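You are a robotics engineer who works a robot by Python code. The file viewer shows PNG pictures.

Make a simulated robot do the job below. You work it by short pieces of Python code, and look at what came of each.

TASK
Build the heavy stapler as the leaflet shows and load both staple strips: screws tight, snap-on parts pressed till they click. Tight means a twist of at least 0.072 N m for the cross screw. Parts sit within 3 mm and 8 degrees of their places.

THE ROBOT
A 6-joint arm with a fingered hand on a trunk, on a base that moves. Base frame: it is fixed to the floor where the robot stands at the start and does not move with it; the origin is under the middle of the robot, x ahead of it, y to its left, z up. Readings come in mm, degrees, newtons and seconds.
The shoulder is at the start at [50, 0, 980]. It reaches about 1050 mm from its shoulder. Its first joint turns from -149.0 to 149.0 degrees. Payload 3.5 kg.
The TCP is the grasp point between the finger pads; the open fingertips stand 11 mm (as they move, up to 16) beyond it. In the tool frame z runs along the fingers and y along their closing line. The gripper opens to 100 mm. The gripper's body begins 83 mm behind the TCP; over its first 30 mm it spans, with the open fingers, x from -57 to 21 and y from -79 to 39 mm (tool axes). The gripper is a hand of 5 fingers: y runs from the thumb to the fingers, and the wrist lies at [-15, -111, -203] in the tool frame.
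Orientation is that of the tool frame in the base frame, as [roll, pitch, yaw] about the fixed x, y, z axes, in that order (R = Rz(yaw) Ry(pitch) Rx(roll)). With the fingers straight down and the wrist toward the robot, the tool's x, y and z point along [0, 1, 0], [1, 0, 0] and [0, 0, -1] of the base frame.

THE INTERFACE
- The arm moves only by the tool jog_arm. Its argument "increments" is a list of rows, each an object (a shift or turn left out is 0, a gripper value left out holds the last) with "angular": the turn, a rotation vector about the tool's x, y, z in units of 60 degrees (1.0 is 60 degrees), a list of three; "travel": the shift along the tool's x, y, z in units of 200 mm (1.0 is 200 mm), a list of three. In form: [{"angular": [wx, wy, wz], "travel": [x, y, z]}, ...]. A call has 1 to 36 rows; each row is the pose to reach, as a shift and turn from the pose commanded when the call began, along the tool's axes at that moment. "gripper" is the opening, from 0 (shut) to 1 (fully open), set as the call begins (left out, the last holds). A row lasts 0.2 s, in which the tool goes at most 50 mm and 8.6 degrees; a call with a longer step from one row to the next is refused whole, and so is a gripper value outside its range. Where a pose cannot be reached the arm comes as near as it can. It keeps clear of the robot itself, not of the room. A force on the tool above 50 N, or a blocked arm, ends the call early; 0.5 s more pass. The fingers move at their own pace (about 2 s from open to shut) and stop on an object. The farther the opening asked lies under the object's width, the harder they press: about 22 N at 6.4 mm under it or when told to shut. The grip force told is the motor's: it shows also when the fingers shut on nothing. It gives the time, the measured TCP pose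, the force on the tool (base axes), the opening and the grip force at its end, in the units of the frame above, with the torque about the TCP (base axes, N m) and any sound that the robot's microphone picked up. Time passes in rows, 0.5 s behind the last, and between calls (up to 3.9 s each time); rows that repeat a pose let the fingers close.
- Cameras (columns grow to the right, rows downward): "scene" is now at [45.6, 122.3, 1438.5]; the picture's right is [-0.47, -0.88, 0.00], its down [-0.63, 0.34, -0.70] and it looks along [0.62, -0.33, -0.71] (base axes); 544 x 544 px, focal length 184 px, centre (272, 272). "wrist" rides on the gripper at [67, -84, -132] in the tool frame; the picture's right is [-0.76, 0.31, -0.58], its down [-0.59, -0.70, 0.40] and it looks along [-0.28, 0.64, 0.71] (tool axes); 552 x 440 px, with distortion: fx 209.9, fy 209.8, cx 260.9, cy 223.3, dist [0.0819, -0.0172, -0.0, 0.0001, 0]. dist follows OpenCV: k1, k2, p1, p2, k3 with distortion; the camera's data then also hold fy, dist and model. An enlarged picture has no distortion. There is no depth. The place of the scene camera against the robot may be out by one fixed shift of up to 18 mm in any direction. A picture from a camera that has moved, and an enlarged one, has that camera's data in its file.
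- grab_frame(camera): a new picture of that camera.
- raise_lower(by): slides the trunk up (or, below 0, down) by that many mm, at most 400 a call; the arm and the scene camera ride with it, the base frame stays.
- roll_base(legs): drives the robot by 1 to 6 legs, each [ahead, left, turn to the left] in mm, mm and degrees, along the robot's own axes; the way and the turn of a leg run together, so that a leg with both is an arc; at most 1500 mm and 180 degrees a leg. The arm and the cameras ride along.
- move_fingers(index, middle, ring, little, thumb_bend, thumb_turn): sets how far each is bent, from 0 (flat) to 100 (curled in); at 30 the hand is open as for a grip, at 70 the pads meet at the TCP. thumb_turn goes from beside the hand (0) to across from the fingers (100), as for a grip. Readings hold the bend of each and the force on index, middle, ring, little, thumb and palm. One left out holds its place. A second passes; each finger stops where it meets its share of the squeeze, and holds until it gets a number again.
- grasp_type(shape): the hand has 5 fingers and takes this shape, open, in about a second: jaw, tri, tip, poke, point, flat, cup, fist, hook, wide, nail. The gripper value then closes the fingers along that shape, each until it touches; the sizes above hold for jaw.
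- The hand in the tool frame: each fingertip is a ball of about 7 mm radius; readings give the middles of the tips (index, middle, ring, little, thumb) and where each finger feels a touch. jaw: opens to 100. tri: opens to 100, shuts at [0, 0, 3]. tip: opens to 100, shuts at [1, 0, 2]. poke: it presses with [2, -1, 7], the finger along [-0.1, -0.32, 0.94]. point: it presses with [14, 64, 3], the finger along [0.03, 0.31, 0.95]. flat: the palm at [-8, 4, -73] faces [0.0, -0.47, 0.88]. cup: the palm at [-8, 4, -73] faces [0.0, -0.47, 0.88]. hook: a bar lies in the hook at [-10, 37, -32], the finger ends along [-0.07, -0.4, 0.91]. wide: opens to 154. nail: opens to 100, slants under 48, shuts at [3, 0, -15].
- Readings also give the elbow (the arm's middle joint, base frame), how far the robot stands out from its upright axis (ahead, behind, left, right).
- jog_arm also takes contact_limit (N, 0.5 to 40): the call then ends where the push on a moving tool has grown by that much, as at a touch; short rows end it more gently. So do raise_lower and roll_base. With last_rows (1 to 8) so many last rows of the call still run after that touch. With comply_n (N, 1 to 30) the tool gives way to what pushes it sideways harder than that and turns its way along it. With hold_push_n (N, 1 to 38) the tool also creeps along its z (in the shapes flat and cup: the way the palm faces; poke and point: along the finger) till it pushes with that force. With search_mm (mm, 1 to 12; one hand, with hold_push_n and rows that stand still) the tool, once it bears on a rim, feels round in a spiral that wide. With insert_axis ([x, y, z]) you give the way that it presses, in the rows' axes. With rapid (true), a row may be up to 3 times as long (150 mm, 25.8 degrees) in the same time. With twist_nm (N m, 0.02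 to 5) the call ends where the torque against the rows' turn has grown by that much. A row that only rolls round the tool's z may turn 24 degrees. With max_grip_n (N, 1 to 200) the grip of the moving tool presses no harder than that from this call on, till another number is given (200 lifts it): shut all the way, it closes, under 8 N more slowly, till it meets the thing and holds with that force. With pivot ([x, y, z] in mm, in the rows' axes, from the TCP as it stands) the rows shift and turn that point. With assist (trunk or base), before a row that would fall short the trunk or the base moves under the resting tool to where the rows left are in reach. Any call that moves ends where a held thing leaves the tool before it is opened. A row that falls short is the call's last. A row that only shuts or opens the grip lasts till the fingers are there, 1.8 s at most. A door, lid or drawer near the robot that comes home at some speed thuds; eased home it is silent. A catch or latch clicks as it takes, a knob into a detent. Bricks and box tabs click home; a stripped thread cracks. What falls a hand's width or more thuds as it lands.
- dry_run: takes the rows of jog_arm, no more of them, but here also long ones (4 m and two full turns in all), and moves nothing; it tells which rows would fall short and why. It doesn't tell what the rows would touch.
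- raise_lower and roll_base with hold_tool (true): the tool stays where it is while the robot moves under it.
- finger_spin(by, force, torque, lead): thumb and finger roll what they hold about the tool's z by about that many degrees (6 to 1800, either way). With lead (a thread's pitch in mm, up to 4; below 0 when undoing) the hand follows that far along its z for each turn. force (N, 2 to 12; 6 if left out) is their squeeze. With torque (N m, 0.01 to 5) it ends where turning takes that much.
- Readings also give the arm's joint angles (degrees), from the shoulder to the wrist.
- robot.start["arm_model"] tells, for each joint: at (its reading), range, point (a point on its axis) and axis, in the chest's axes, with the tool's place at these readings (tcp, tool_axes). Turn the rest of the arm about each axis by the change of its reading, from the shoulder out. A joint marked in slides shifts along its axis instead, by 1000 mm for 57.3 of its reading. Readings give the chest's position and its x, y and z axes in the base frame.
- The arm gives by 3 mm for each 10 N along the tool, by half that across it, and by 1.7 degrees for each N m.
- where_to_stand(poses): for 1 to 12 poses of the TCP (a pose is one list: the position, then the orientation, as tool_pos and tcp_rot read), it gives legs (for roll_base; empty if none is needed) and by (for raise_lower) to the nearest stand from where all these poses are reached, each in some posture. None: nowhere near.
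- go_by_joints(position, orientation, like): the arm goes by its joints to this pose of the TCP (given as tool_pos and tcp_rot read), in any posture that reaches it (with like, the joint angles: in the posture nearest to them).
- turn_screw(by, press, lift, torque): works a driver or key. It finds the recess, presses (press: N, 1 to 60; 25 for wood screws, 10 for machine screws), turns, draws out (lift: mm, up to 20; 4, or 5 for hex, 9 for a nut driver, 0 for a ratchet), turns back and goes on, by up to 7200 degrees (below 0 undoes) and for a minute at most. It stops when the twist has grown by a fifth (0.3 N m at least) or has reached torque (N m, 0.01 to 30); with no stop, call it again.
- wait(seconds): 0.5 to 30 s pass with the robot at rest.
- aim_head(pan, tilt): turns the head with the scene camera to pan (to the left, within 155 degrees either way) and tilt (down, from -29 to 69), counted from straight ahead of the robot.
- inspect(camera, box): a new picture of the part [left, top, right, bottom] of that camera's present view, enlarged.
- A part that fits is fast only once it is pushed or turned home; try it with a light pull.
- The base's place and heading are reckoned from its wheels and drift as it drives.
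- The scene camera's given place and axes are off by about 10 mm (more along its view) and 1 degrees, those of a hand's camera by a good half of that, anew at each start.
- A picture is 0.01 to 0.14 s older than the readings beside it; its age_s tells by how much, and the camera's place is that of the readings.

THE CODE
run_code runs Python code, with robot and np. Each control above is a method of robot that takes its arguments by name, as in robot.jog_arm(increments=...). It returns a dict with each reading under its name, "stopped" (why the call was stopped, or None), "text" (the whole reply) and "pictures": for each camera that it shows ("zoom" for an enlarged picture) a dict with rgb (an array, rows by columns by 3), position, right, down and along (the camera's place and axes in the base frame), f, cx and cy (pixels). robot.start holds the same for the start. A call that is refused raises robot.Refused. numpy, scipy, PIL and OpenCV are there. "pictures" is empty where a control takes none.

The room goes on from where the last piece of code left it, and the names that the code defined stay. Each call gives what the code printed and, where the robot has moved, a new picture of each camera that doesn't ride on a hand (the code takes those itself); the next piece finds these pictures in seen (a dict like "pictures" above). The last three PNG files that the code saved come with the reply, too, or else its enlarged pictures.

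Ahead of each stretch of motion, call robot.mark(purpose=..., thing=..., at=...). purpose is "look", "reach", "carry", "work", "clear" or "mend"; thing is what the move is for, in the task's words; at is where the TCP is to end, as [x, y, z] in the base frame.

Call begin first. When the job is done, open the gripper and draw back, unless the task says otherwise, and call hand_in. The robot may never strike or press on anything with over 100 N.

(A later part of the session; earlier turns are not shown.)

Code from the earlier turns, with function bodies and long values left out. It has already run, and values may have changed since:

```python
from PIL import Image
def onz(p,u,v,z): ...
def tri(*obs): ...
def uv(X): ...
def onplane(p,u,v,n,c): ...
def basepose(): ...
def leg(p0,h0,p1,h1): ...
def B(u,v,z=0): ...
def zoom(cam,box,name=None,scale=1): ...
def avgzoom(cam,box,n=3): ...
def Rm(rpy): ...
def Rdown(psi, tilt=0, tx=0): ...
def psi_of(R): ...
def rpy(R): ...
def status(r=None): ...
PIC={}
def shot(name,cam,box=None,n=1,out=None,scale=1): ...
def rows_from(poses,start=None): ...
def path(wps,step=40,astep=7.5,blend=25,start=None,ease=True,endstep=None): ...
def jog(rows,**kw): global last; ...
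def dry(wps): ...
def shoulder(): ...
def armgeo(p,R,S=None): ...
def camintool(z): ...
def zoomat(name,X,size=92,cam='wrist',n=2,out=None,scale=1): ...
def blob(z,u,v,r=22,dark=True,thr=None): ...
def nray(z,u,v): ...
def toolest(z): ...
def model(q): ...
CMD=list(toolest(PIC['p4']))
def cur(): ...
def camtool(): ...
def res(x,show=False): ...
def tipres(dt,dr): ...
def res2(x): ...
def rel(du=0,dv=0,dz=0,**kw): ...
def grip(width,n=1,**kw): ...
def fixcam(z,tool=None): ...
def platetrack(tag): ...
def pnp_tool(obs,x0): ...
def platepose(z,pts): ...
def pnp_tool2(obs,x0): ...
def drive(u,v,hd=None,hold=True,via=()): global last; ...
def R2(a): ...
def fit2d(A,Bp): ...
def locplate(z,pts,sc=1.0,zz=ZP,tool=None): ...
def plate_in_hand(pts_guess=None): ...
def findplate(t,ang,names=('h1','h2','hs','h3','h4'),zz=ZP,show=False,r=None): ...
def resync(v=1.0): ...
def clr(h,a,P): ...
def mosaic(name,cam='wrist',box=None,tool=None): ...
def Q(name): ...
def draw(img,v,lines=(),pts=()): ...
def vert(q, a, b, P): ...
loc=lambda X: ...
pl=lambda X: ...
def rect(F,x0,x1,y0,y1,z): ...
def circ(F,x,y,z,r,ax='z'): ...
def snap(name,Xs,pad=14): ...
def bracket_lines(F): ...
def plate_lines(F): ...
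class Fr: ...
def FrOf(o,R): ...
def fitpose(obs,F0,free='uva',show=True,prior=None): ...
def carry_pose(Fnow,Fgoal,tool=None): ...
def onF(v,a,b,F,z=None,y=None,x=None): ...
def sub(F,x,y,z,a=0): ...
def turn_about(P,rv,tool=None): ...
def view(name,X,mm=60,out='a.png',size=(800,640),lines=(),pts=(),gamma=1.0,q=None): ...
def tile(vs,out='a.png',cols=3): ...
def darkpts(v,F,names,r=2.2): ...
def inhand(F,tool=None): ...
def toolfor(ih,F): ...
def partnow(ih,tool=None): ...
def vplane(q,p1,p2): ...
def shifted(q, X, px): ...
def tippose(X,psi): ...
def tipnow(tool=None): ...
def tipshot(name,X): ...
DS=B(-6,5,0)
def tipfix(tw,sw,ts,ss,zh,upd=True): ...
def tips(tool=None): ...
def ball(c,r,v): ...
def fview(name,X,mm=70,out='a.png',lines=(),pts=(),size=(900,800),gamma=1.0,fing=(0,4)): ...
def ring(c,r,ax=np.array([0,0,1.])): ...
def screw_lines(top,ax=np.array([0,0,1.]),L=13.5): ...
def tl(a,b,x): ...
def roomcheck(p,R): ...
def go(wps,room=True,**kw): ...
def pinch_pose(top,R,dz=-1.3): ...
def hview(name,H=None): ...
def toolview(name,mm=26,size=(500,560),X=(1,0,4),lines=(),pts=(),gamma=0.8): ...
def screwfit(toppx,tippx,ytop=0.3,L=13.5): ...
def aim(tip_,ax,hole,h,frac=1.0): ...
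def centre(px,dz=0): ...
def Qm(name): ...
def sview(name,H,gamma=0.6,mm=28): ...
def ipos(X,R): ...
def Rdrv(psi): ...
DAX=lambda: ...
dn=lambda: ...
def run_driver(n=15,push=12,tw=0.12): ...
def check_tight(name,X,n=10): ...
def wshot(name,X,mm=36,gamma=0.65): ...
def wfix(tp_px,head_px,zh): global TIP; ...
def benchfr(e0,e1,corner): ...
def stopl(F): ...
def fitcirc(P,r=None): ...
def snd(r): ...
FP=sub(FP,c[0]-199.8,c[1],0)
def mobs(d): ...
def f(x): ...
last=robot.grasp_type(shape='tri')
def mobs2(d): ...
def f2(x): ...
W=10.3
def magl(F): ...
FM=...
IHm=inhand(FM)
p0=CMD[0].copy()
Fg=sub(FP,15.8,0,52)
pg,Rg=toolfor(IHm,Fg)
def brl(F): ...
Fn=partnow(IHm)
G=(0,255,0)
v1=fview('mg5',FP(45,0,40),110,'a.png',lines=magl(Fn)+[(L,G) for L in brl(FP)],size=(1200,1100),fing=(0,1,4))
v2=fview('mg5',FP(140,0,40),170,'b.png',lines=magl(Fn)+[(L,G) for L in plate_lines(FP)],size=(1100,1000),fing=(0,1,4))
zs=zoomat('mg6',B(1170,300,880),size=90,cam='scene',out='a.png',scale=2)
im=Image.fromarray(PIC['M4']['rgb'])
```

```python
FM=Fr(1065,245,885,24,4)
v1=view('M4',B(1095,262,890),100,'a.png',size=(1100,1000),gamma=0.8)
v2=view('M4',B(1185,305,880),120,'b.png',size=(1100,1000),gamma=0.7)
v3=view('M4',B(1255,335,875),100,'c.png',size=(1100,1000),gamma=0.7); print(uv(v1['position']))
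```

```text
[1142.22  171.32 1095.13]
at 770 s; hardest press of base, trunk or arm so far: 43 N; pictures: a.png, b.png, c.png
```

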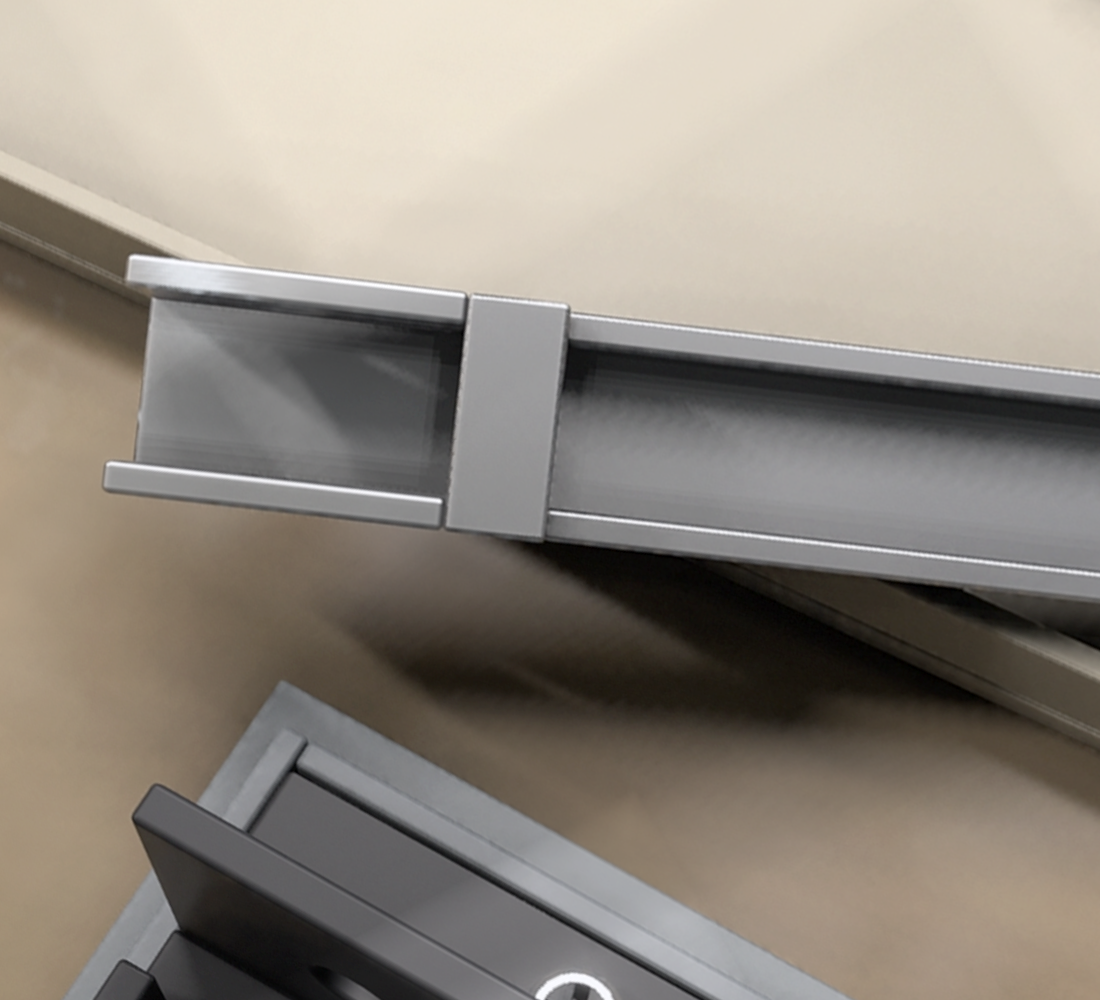

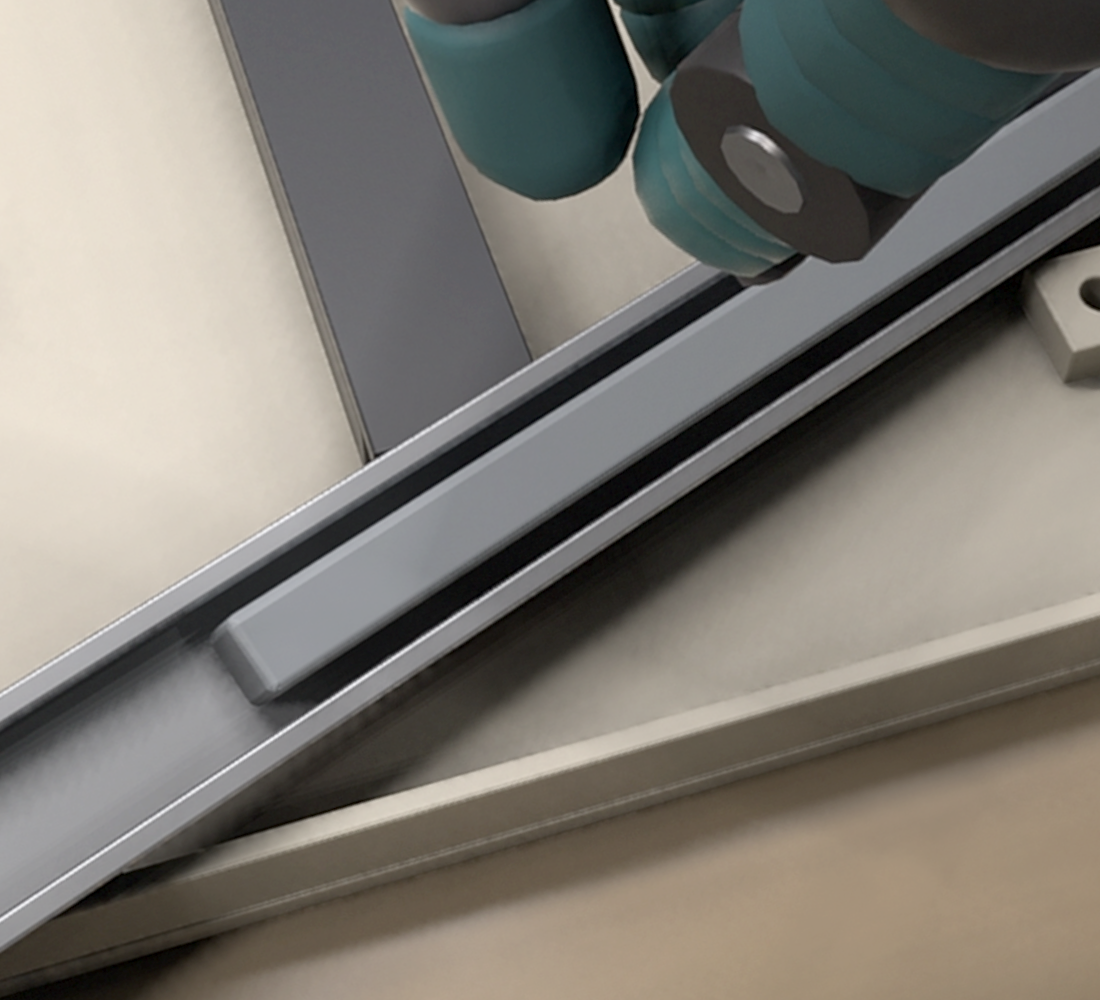

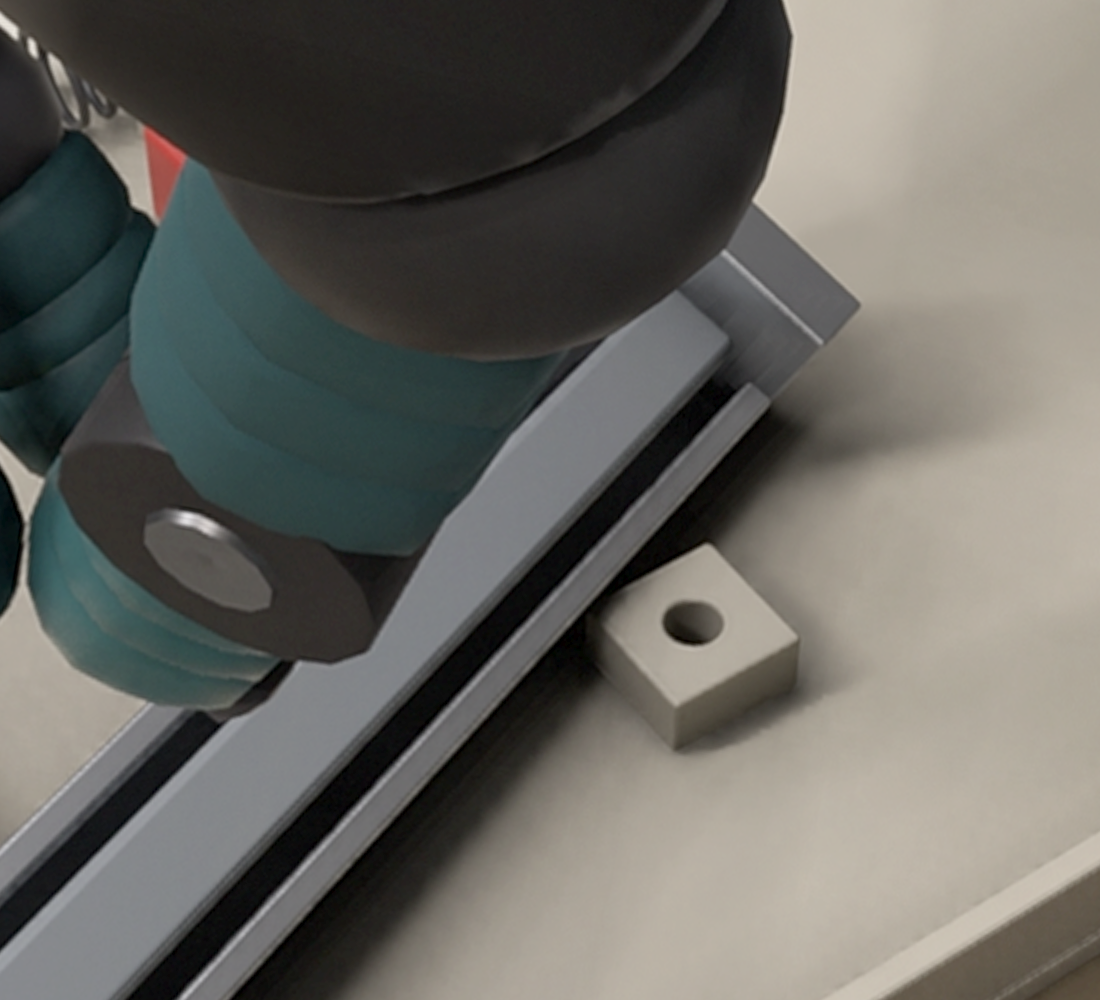

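```python
obs=[(v1,(0,W,19.2),(129,254)),(v1,(0,-W,19.2),(103,491)),(v1,(29.5,-W,19.2),(440,528)),(v1,(29.5,W,19.2),(467,293)),(v1,(38.4,W,19.7),(570,305)),(v1,(38.4,-W,19.7),(543,541)),(v1,(38.4,-W,9.5),(547,541)),(v1,(38.4,W,9.5),(570,313)),(v1,(0,W-2.4,2.4),(155,299)),
 (v2,(98.6,4.35,12.4),(222,622)),(v2,(98.6,-4.35,12.4),(272,697)),(v3,(236,-W,19.7),(822,344)),(v3,(242.7,-W,19.7),(861,305)),(v3,(236,-W,9.5),(770,402)),(v3,(236,-4.35,12.4),(731,340))]
FM=fitpose(obs,Fr(1062,245,885,24,4,20),'uvzapr')
for x in (0,80,100,120,140,160,180,242.7): print(x,uv(FM(x,-W,0)),uv(FM(x,W,0)))
print('cover corner',uv(onz(v2,373,453,876)),uv(onz(v2,365,462,866.5)),uv(onz(v2,535,358,876)))
print('rim',uv(onz(v2,600,741,876)),uv(onz(v2,600,762,876)),uv(onz(v2,1090,597,876)))
zq=dict(zs); zq['position']=np.array(zs['position'])-B(*DS[:2],0) if len(DS)==2 else zs['position']; print(DS)
v4=view('mg6',FM(120,0,10),200,'a.png',size=(1000,1200),lines=magl(FM))
v2b=view('M4',B(1185,305,880),120,'b.png',size=(1100,1000),gamma=0.7,lines=magl(FM))
```

```text
Fr(1054.82,257.07,886.21,22.02,p=3.45,r=26.06) res [0.22 0.13 0.07 0.07 0.11 0.13 0.58 0.32 0.07 0.35 0.29 0.2  0.39 0.24
 0.51]
0 [1058.04  248.39  881.69] [1051.61  265.75  890.72]
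80 [1132.07  278.33  876.88] [1125.64  295.69  885.91]
100 [1150.58  285.81  875.68] [1144.15  303.17  884.71]
120 [1169.09  293.3   874.47] [1162.66  310.66  883.5 ]
140 [1187.6   300.78  873.27] [1181.16  318.14  882.3 ]
160 [1206.1   308.26  872.07] [1199.67  325.62  881.1 ]
180 [1224.61  315.75  870.86] [1218.18  333.11  879.89]
242.7 [1282.63  339.21  867.09] [1276.2   356.57  876.12]
cover corner [1168.74  319.58  876.  ] [1168.66  325.06  866.5 ] [1190.12  326.69  876.  ]
rim [1181.62  277.35  876.  ] [1180.85  275.04  876.  ] [1237.63  277.74  876.  ]
[-1.67  7.63  0.  ]
at 770 s; hardest press of base, trunk or arm so far: 43 N; pictures: a.png, b.png
```

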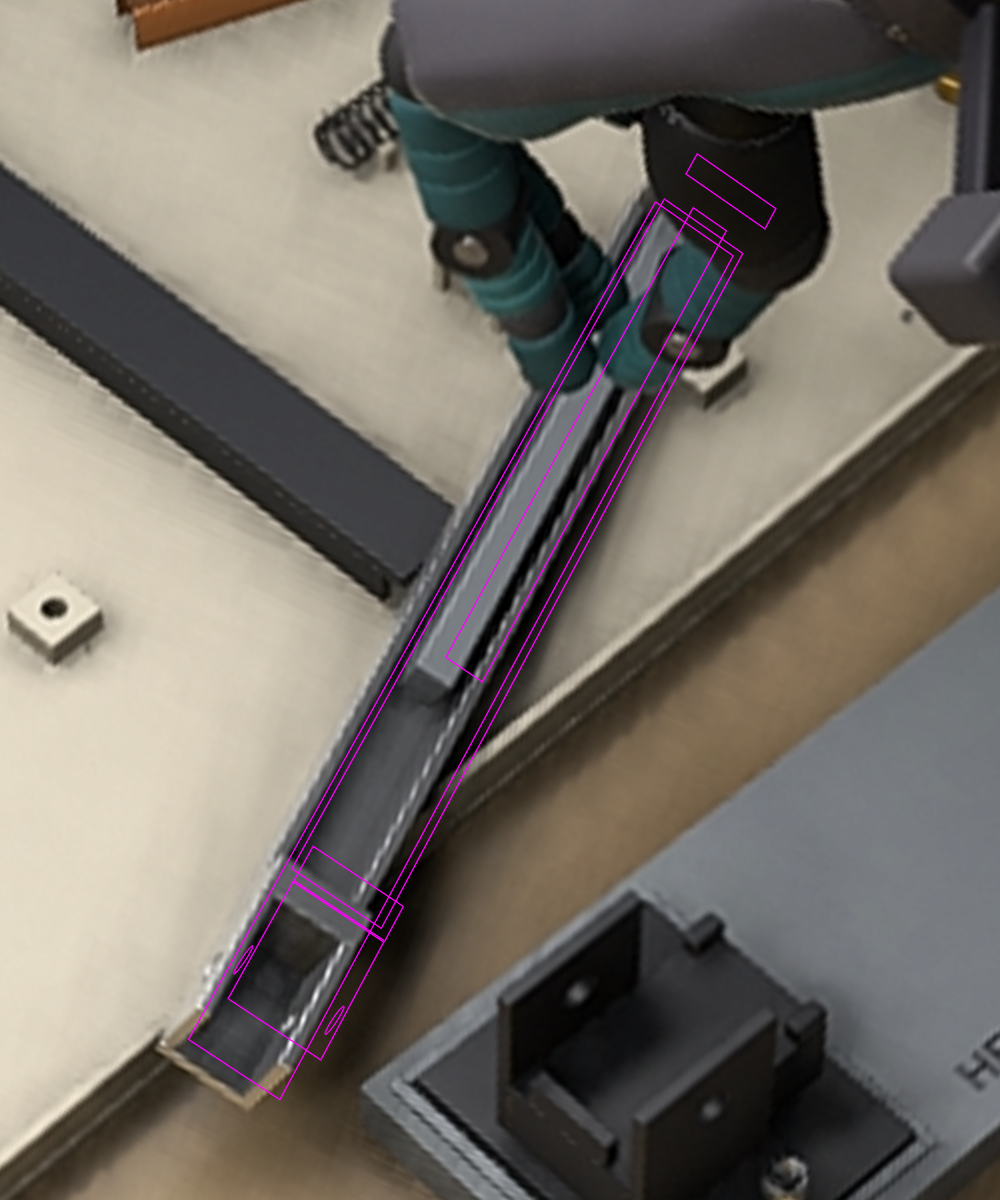

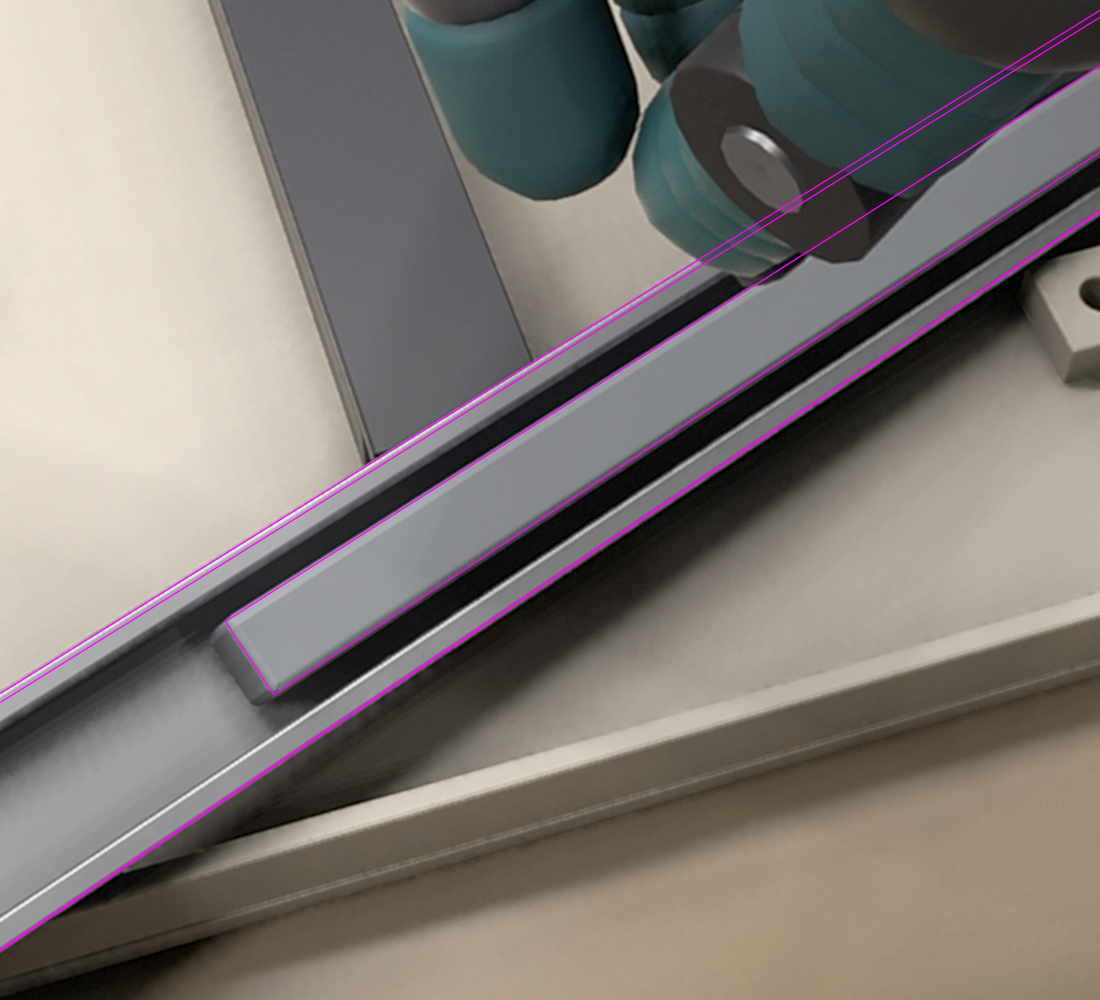

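```python
print(uv(Q('M3')['position']))
c1=view('M1',B(1178,340,872),70,'a.png',size=(1000,900),gamma=0.55)
c2=view('M1',B(1178,505,880),80,'b.png',size=(1000,900),gamma=0.55)
c3=view('mg6',B(1175,430,875),260,'c.png',size=(1300,900),gamma=0.6)
```

```text
[1178.93  277.98 1093.36]
at 770 s; hardest press of base, trunk or arm so far: 43 N; pictures: a.png, b.png, c.png
```

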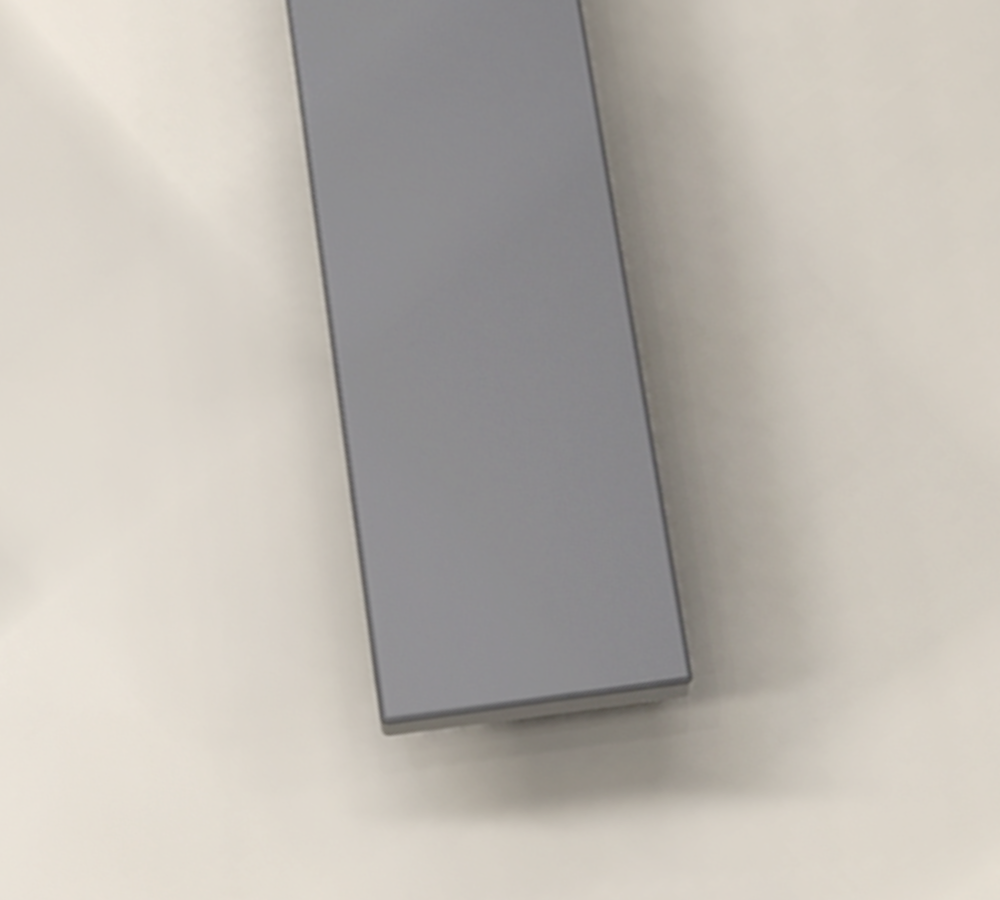

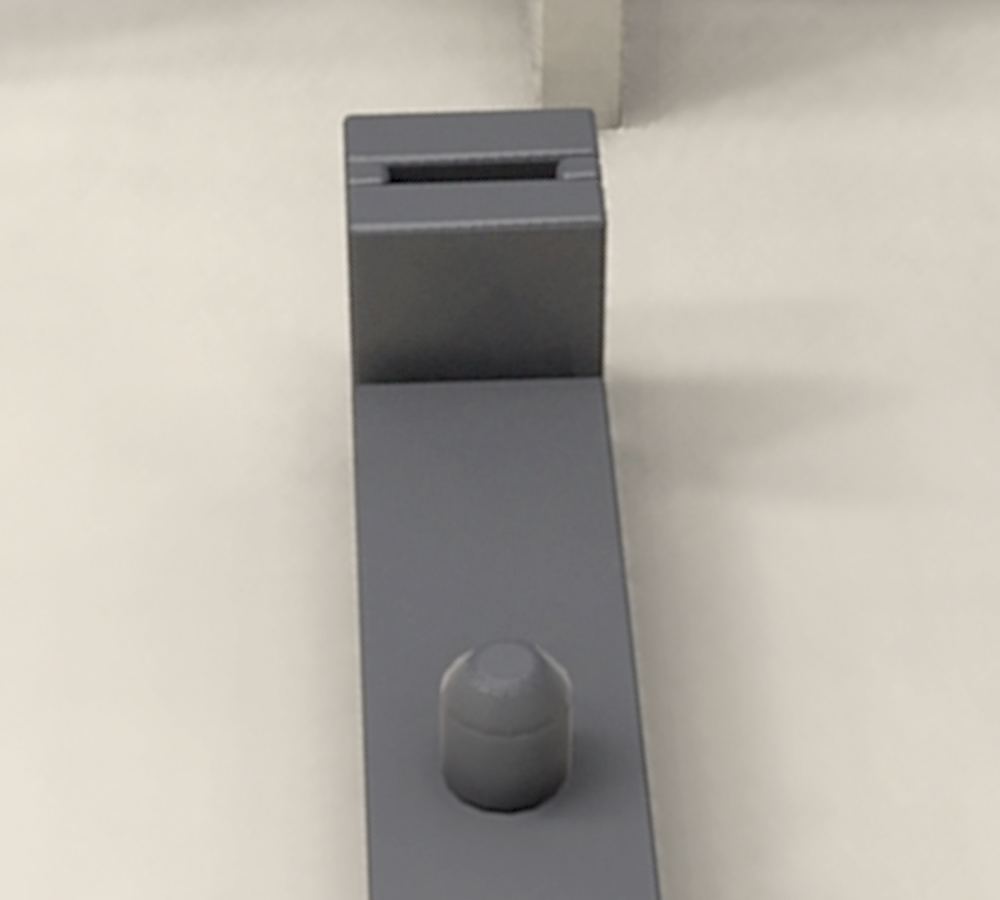

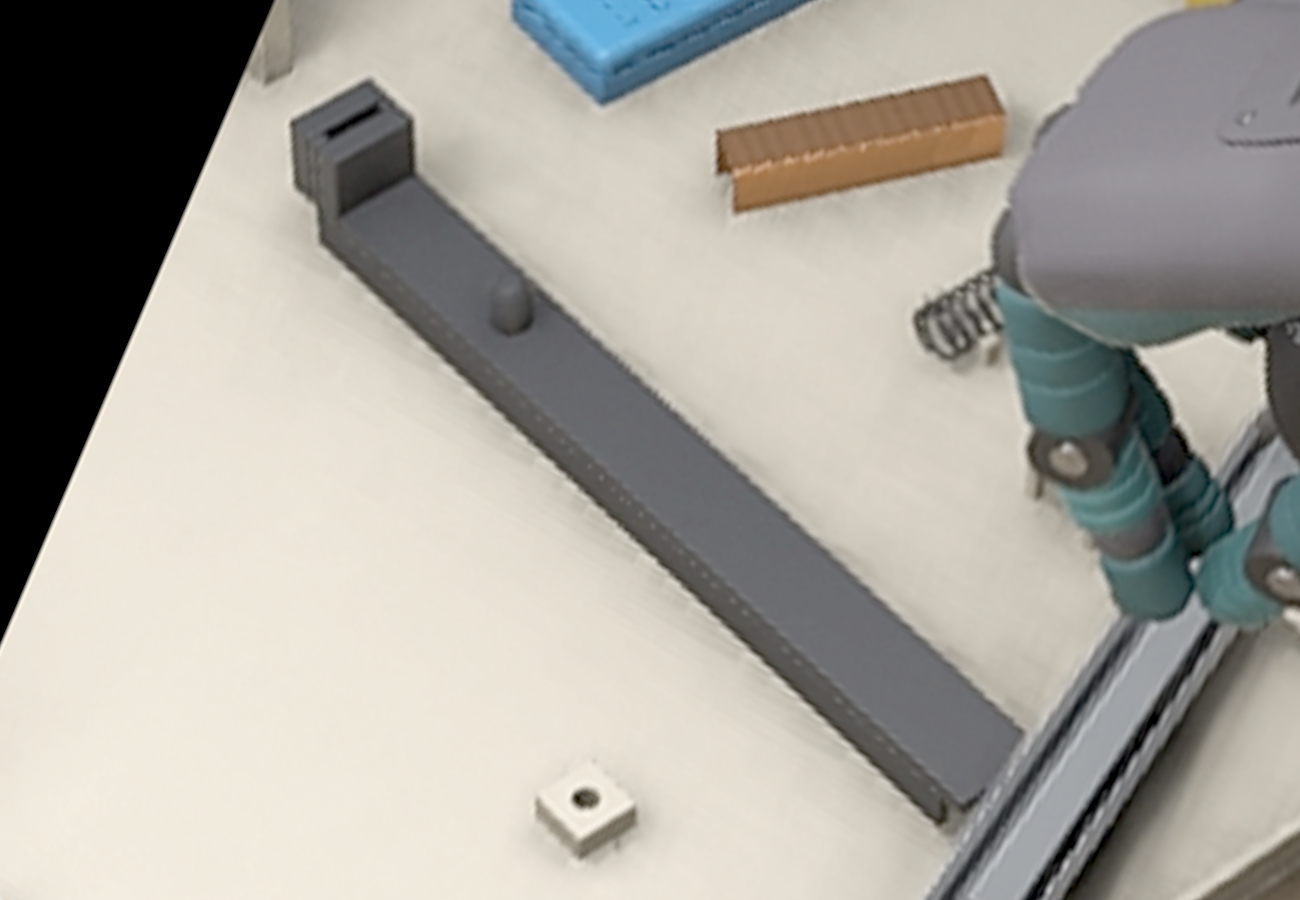

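```python
for z in (877,879,881):
    a,b=onz(c1,380,723,z),onz(c1,693,680,z); c,d=onz(c2,354,384,z),onz(c2,603,377,z)
    print(z,uv(a),uv(b),np.linalg.norm(a-b).round(2),uv(c),uv(d),np.linalg.norm(c-d).round(2))
    print('   block top',vert(c2,349,230,c),vert(c2,606,222,d),'peg',uv(onz(c2,506,765,z)),vert(c2,506,660,onz(c2,506,765,z)))
    print('   M4',uv(onz(v2,373,453,z)),uv(onz(v2,535,358,z)),uv(onz(v2,228,10,z)),uv(onz(v2,396,10,z)),' foot',uv(onz(v2,212,10,866.5)),uv(onz(v2,358,440,866.5)))
c4=view('M3',B(1178,345,875),80,'a.png',size=(900,800),gamma=0.55)
print(uv(onz(c3,944,824,866.5)),vert(c3,940,790,onz(c3,944,824,866.5)))
z=PIC['mg4']; c5=view('mg4',B(1178,345,875),90,'b.png',size=(900,800),gamma=0.55); print(uv(c5['position']))
```

```text
877 [1167.3   320.07  877.  ] [1188.36  320.26  877.  ] 21.06 [1166.46  517.34  877.  ] [1187.08  517.34  877.  ] 20.63
   block top (np.float64(893.0758605726767), np.float64(0.022563118386089587)) (np.float64(893.1853778272994), np.float64(0.027682594543039597)) peg [1177.03  472.61  877.  ] (np.float64(887.8129435485214), np.float64(0.010446427735449794))
   M4 [1168.62  318.9   877.  ] [1189.9   325.98  877.  ] [1169.17  390.75  877.  ] [1189.65  384.19  877.  ]  foot [1168.42  401.96  866.5 ] [1168.7   328.33  866.5 ]
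879 [1167.3   319.51  879.  ] [1188.16  319.69  879.  ] 20.86 [1166.46  514.94  879.  ] [1186.9   514.94  879.  ] 20.43
   block top (np.float64(894.9265547284012), np.float64(0.022353561614873205)) (np.float64(895.0350548327388), np.float64(0.02742549022616283)) peg [1176.94  470.63  879.  ] (np.float64(889.7125174681685), np.float64(0.01034940569992328))
   M4 [1168.38  317.55  879.  ] [1189.47  324.57  879.  ] [1168.92  388.73  879.  ] [1189.21  382.24  879.  ]  foot [1168.42  401.96  866.5 ] [1168.7   328.33  866.5 ]
881 [1167.3   318.94  881.  ] [1187.97  319.13  881.  ] 20.67 [1166.47  512.55  881.  ] [1186.71  512.55  881.  ] 20.24
   block top (np.float64(896.7772488841258), np.float64(0.022144004843262118)) (np.float64(896.8847318381784), np.float64(0.027168385909454393)) peg [1176.85  468.65  881.  ] (np.float64(891.6120913878154), np.float64(0.010252383664643528))
   M4 [1168.14  316.19  881.  ] [1189.03  323.15  881.  ] [1168.68  386.72  881.  ] [1188.78  380.29  881.  ]  foot [1168.42  401.96  866.5 ] [1168.7   328.33  866.5 ]
[1164.07  326.47  866.5 ] (np.float64(876.8280926464414), np.float64(1.1784480508249577))
[1157.21  261.64 1095.95]
at 770 s; hardest press of base, trunk or arm so far: 43 N; pictures: a.png, b.png
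```

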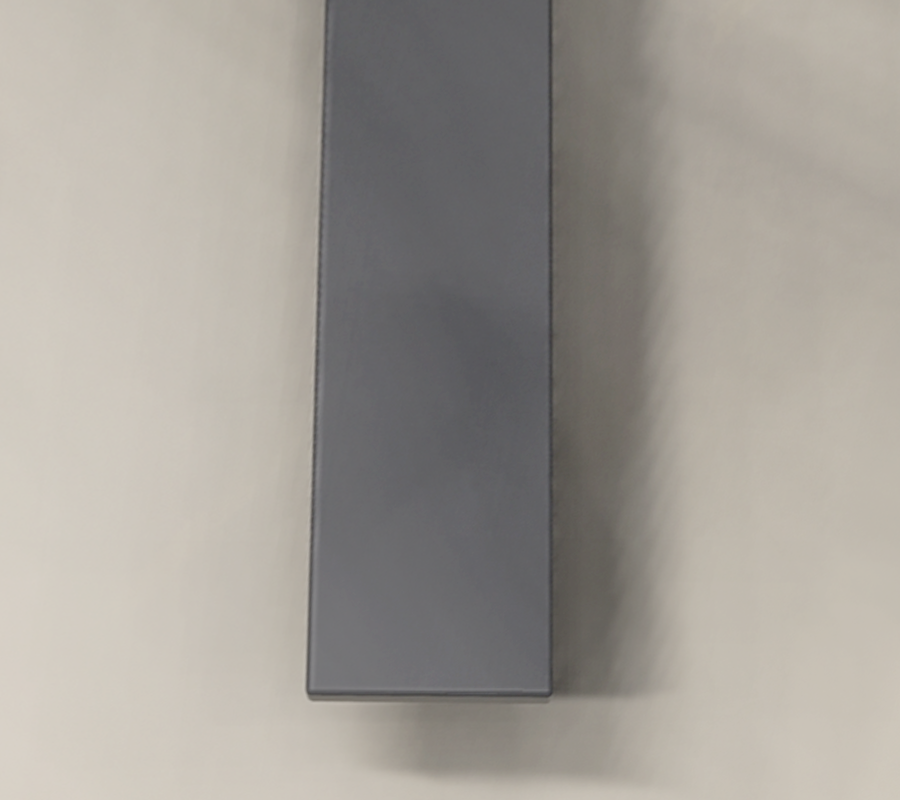

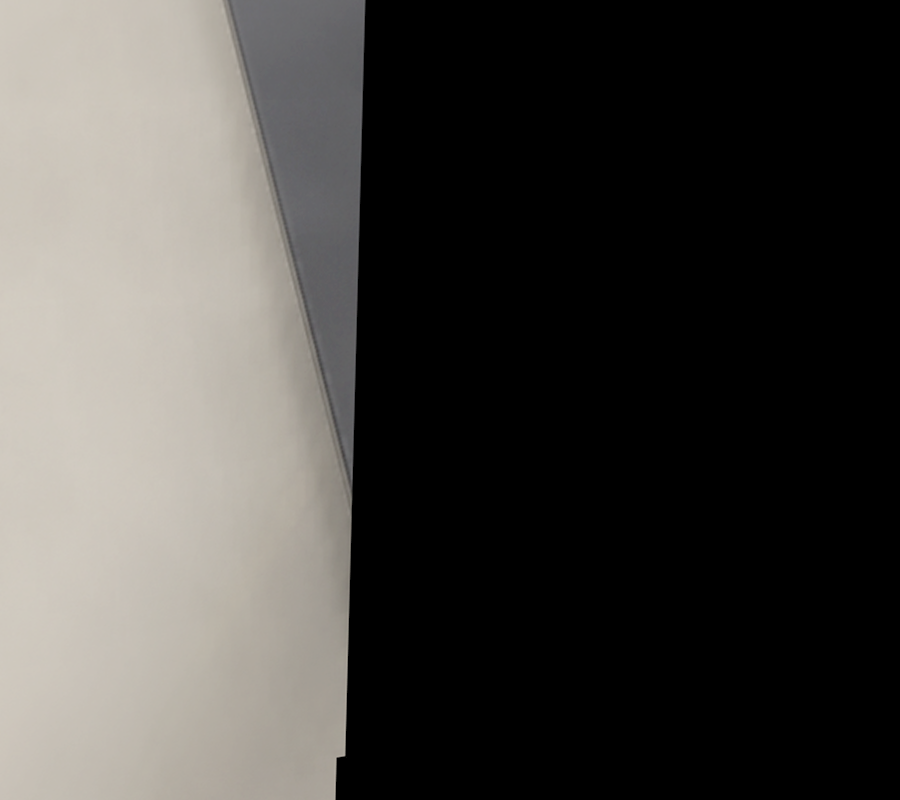

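```python
print('rest foot',uv(onz(c2,621,127,866.5)),uv(onz(c2,540,127,866.5)))
robot.mark(purpose='mend',thing='cover (under the dropped magazine)',at=[float(x) for x in B(1177.5,536,894)])
resync(1.0); Rp=Rdown(86,tilt=-3)
go([(B(1179,470,945),Rdown(90,tilt=-3)),(B(1177.5,496,912),Rp)],step=40,blend=20)
FC=Fr(1178.8,317.3,879.5,90.3)
def covl(F): return [rect(F,0,196,-10.3,10.3,0),rect(F,196,211,-10.3,10.3,16),circ(F,151.5,0,0,4.7)]
snap('cv1',[FC(130,30,0),FC(130,-30,0),FC(300,40,40),FC(300,-30,0)],pad=25)
v=fview('cv1',FC(205,0,10),170,'a.png',lines=covl(FC),size=(1100,1000),fing=(0,1,4),gamma=0.7)
zs=zoomat('cv1s',B(1178,530,890),size=90,cam='scene',out='b.png',scale=2)
```

```text
rest foot [1192.03  566.37  866.5 ] [1184.45  566.71  866.5 ]
t 772.3 uv [1174.54  496.68  910.1 ] psi 86.0 zaxis [  3.   -0.1 -57.2] F [-0.19 -0.4   0.  ] T [32. 25. 40.] w 0.7 gf 15.9 ff [0.1, 0.0, 0.0, 0.0, 0.1, 0.0] J [-14.3, 82.1, 0.0, 12.8, 18.5, -48.7, -36.2] stop None {}
   cmd [1176.3   496.56  911.21] meas-cmd [-1.99  0.93 -1.32] [ 0.1  -0.02 -0.03]
at 772 s; hardest press of base, trunk or arm so far: 43 N; pictures: scene, a.png, b.png
```

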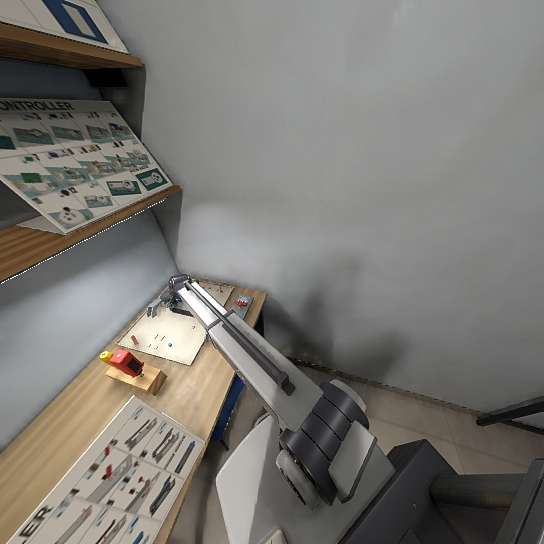

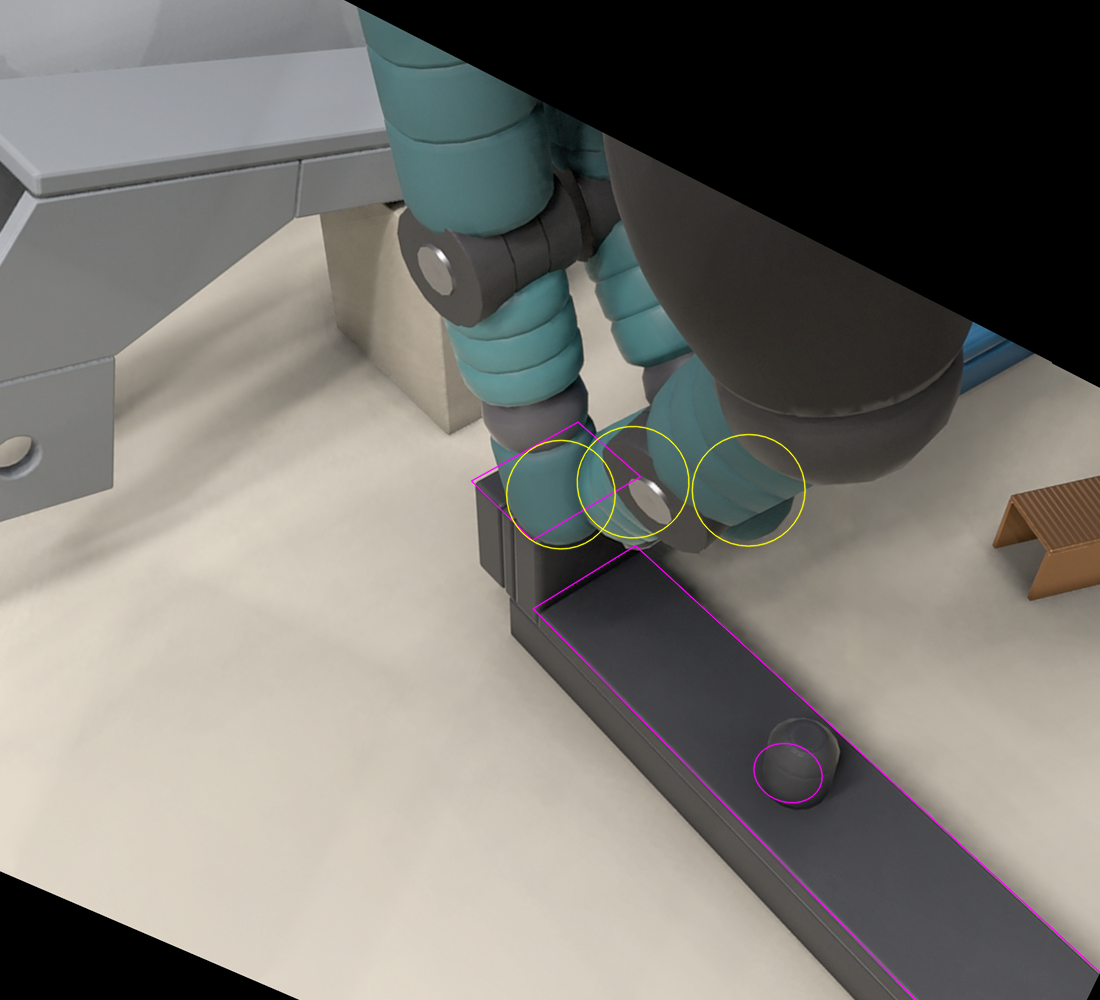

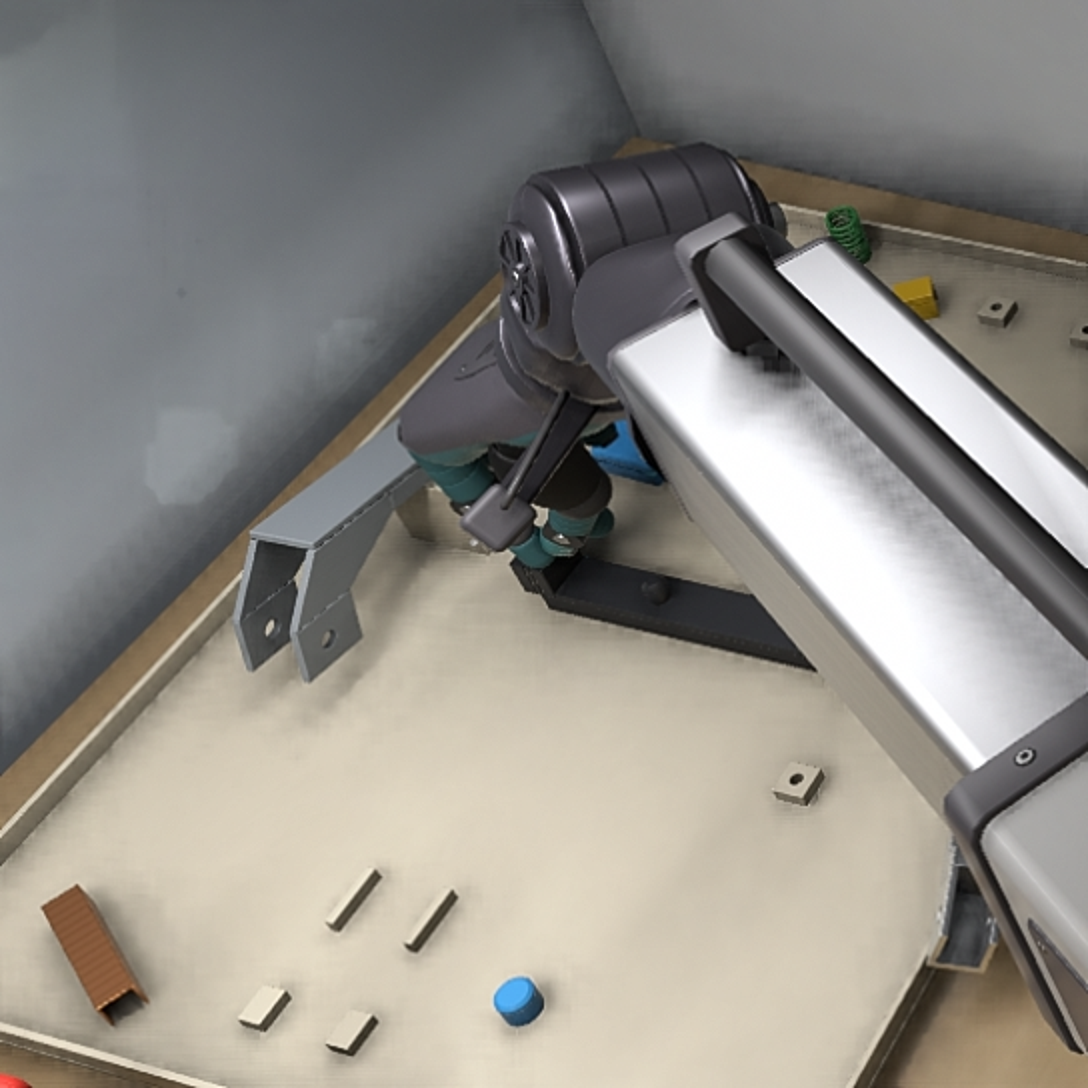

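```python
print(last['fingertips'], uv(onz(v,449,434,866.5)), FC.inv(onz(v,537,620,878.5)))
T_=tips(); print([uv(t_) for t_ in T_])
ti=np.array(last['fingertips'][0]); Rp=CMD[1].copy()
p1=B(1179.5,501.5,891)-Rp@ti; p2=B(1179.5,512-5.5+31,891)-Rp@ti; print(uv(p1),uv(p2))
go([(p1,Rp),(p2,Rp)],step=6,blend=4,contact_limit=6)
FC2=sub(FC,31,0,0)
snap('cv2',[FC(100,30,0),FC(100,-30,0),FC(300,40,40),FC(300,-30,0)],pad=25)
v=fview('cv2',FC(215,0,10),170,'a.png',lines=covl(FC2),size=(1100,1000),fing=(0,1,4),gamma=0.7)
```

```text
[[8.1, 11.8, 3.0], [-11.1, -4.4, 0.0], [-23.6, -19.7, -55.2], [-31.9, -17.0, -63.5], [1.1, 4.8, -1.3]] [1186.01  563.75  866.5 ] [194.55  10.72  -1.  ]
[array([1169.22,  508.89,  907.8 ]), array([1187.05,  491.39,  911.78]), array([1195.54,  475.4 ,  967.55]), array([1203.56,  477.53,  976.27]), array([1175.47,  501.43,  912.45])]
[1186.58  489.17  894.41] [1186.58  525.17  894.41]
t 775.0 uv [1187.62  524.83  896.7 ] psi 86.0 zaxis [  3.   -0.2 -57.2] F [ 0.34 -1.25  0.3 ] T [ 28.  -4. -20.] w 0.7 gf 16.1 ff [0.0, 0.0, 0.0, 0.0, 0.1, 0.1] J [-14.6, 81.2, 0.0, 14.5, 18.5, -47.8, -36.1] stop None {}
   cmd [1187.11  524.73  894.87] meas-cmd [ 1.36 -1.14  1.18] [-0.07  0.02  0.04]
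at 775 s; hardest press of base, trunk or arm so far: 43 N; pictures: scene, a.png
```

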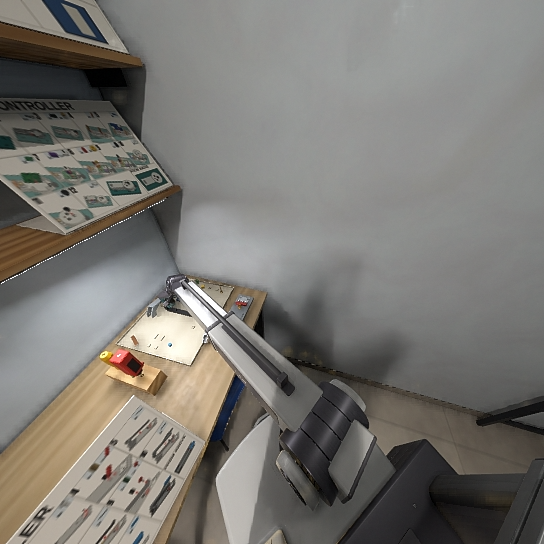

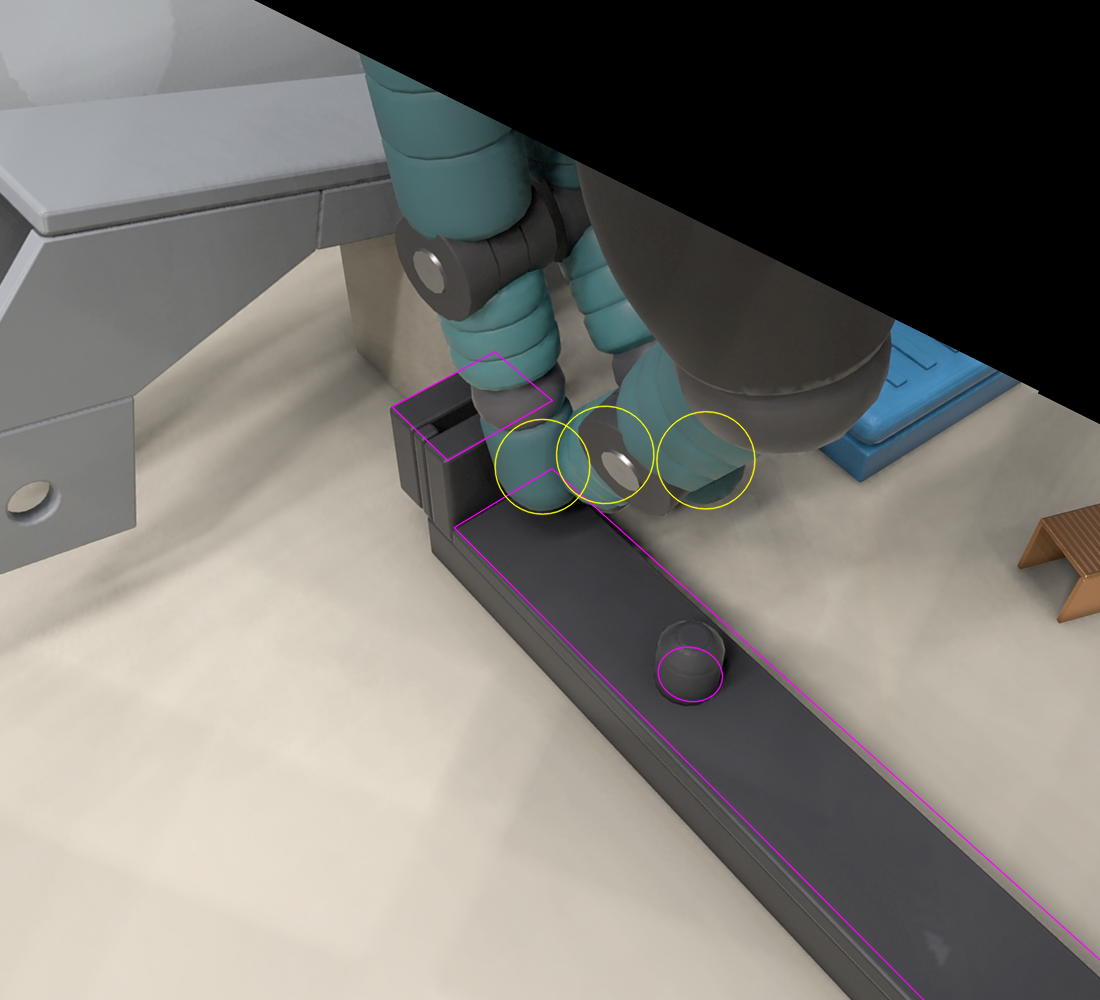

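```python
Rm1=Rdown(112,tilt=-3,tx=0)
ph=B(1181,309,922)
robot.mark(purpose='mend',thing='magazine',at=[float(x) for x in ph-[0,0,42]])
go([(CMD[0]+B(0,-6,30),CMD[1])],step=20,quiet=True)
go([(B(1183,400,945),Rdown(100,tilt=-3)),(ph,Rm1)],step=40,gripper=0.33,max_grip_n=200)
FM0=Fr(1054.4,258,881,22,2.5,-6)
snap('mg7',[FM0(0,20,0),FM0(0,-20,20),FM0(243,0,20),FM0(243,-30,0),FM0(133,55,0),FM0(133,-55,0)])
v1=fview('mg7',FM0(45,0,10),110,'a.png',lines=magl(FM0),size=(1100,1000),fing=(0,1,4),gamma=0.8)
v2=fview('mg7',FM0(150,0,8),150,'b.png',lines=magl(FM0),size=(1200,1000),fing=(0,1,4),gamma=0.7)
```

```text
t 777.8 uv [1179.59  309.76  922.1 ] psi 111.8 zaxis [  2.6   1.4 -57.2] F [-0.87  0.47 -0.7 ] T [ 62. -15.  10.] w 30.8 gf 0.1 ff [0.1, 0.0, 0.1, 0.0, 0.0, 0.0] J [-0.7, 81.7, 0.0, 6.5, 35.8, -67.0, -77.3] stop None {}
   cmd [1180.75  309.14  922.04] meas-cmd [-0.93  0.53  0.15] [ 0.19  0.23 -0.23]
at 778 s; hardest press of base, trunk or arm so far: 43 N; pictures: scene, a.png, b.png
```

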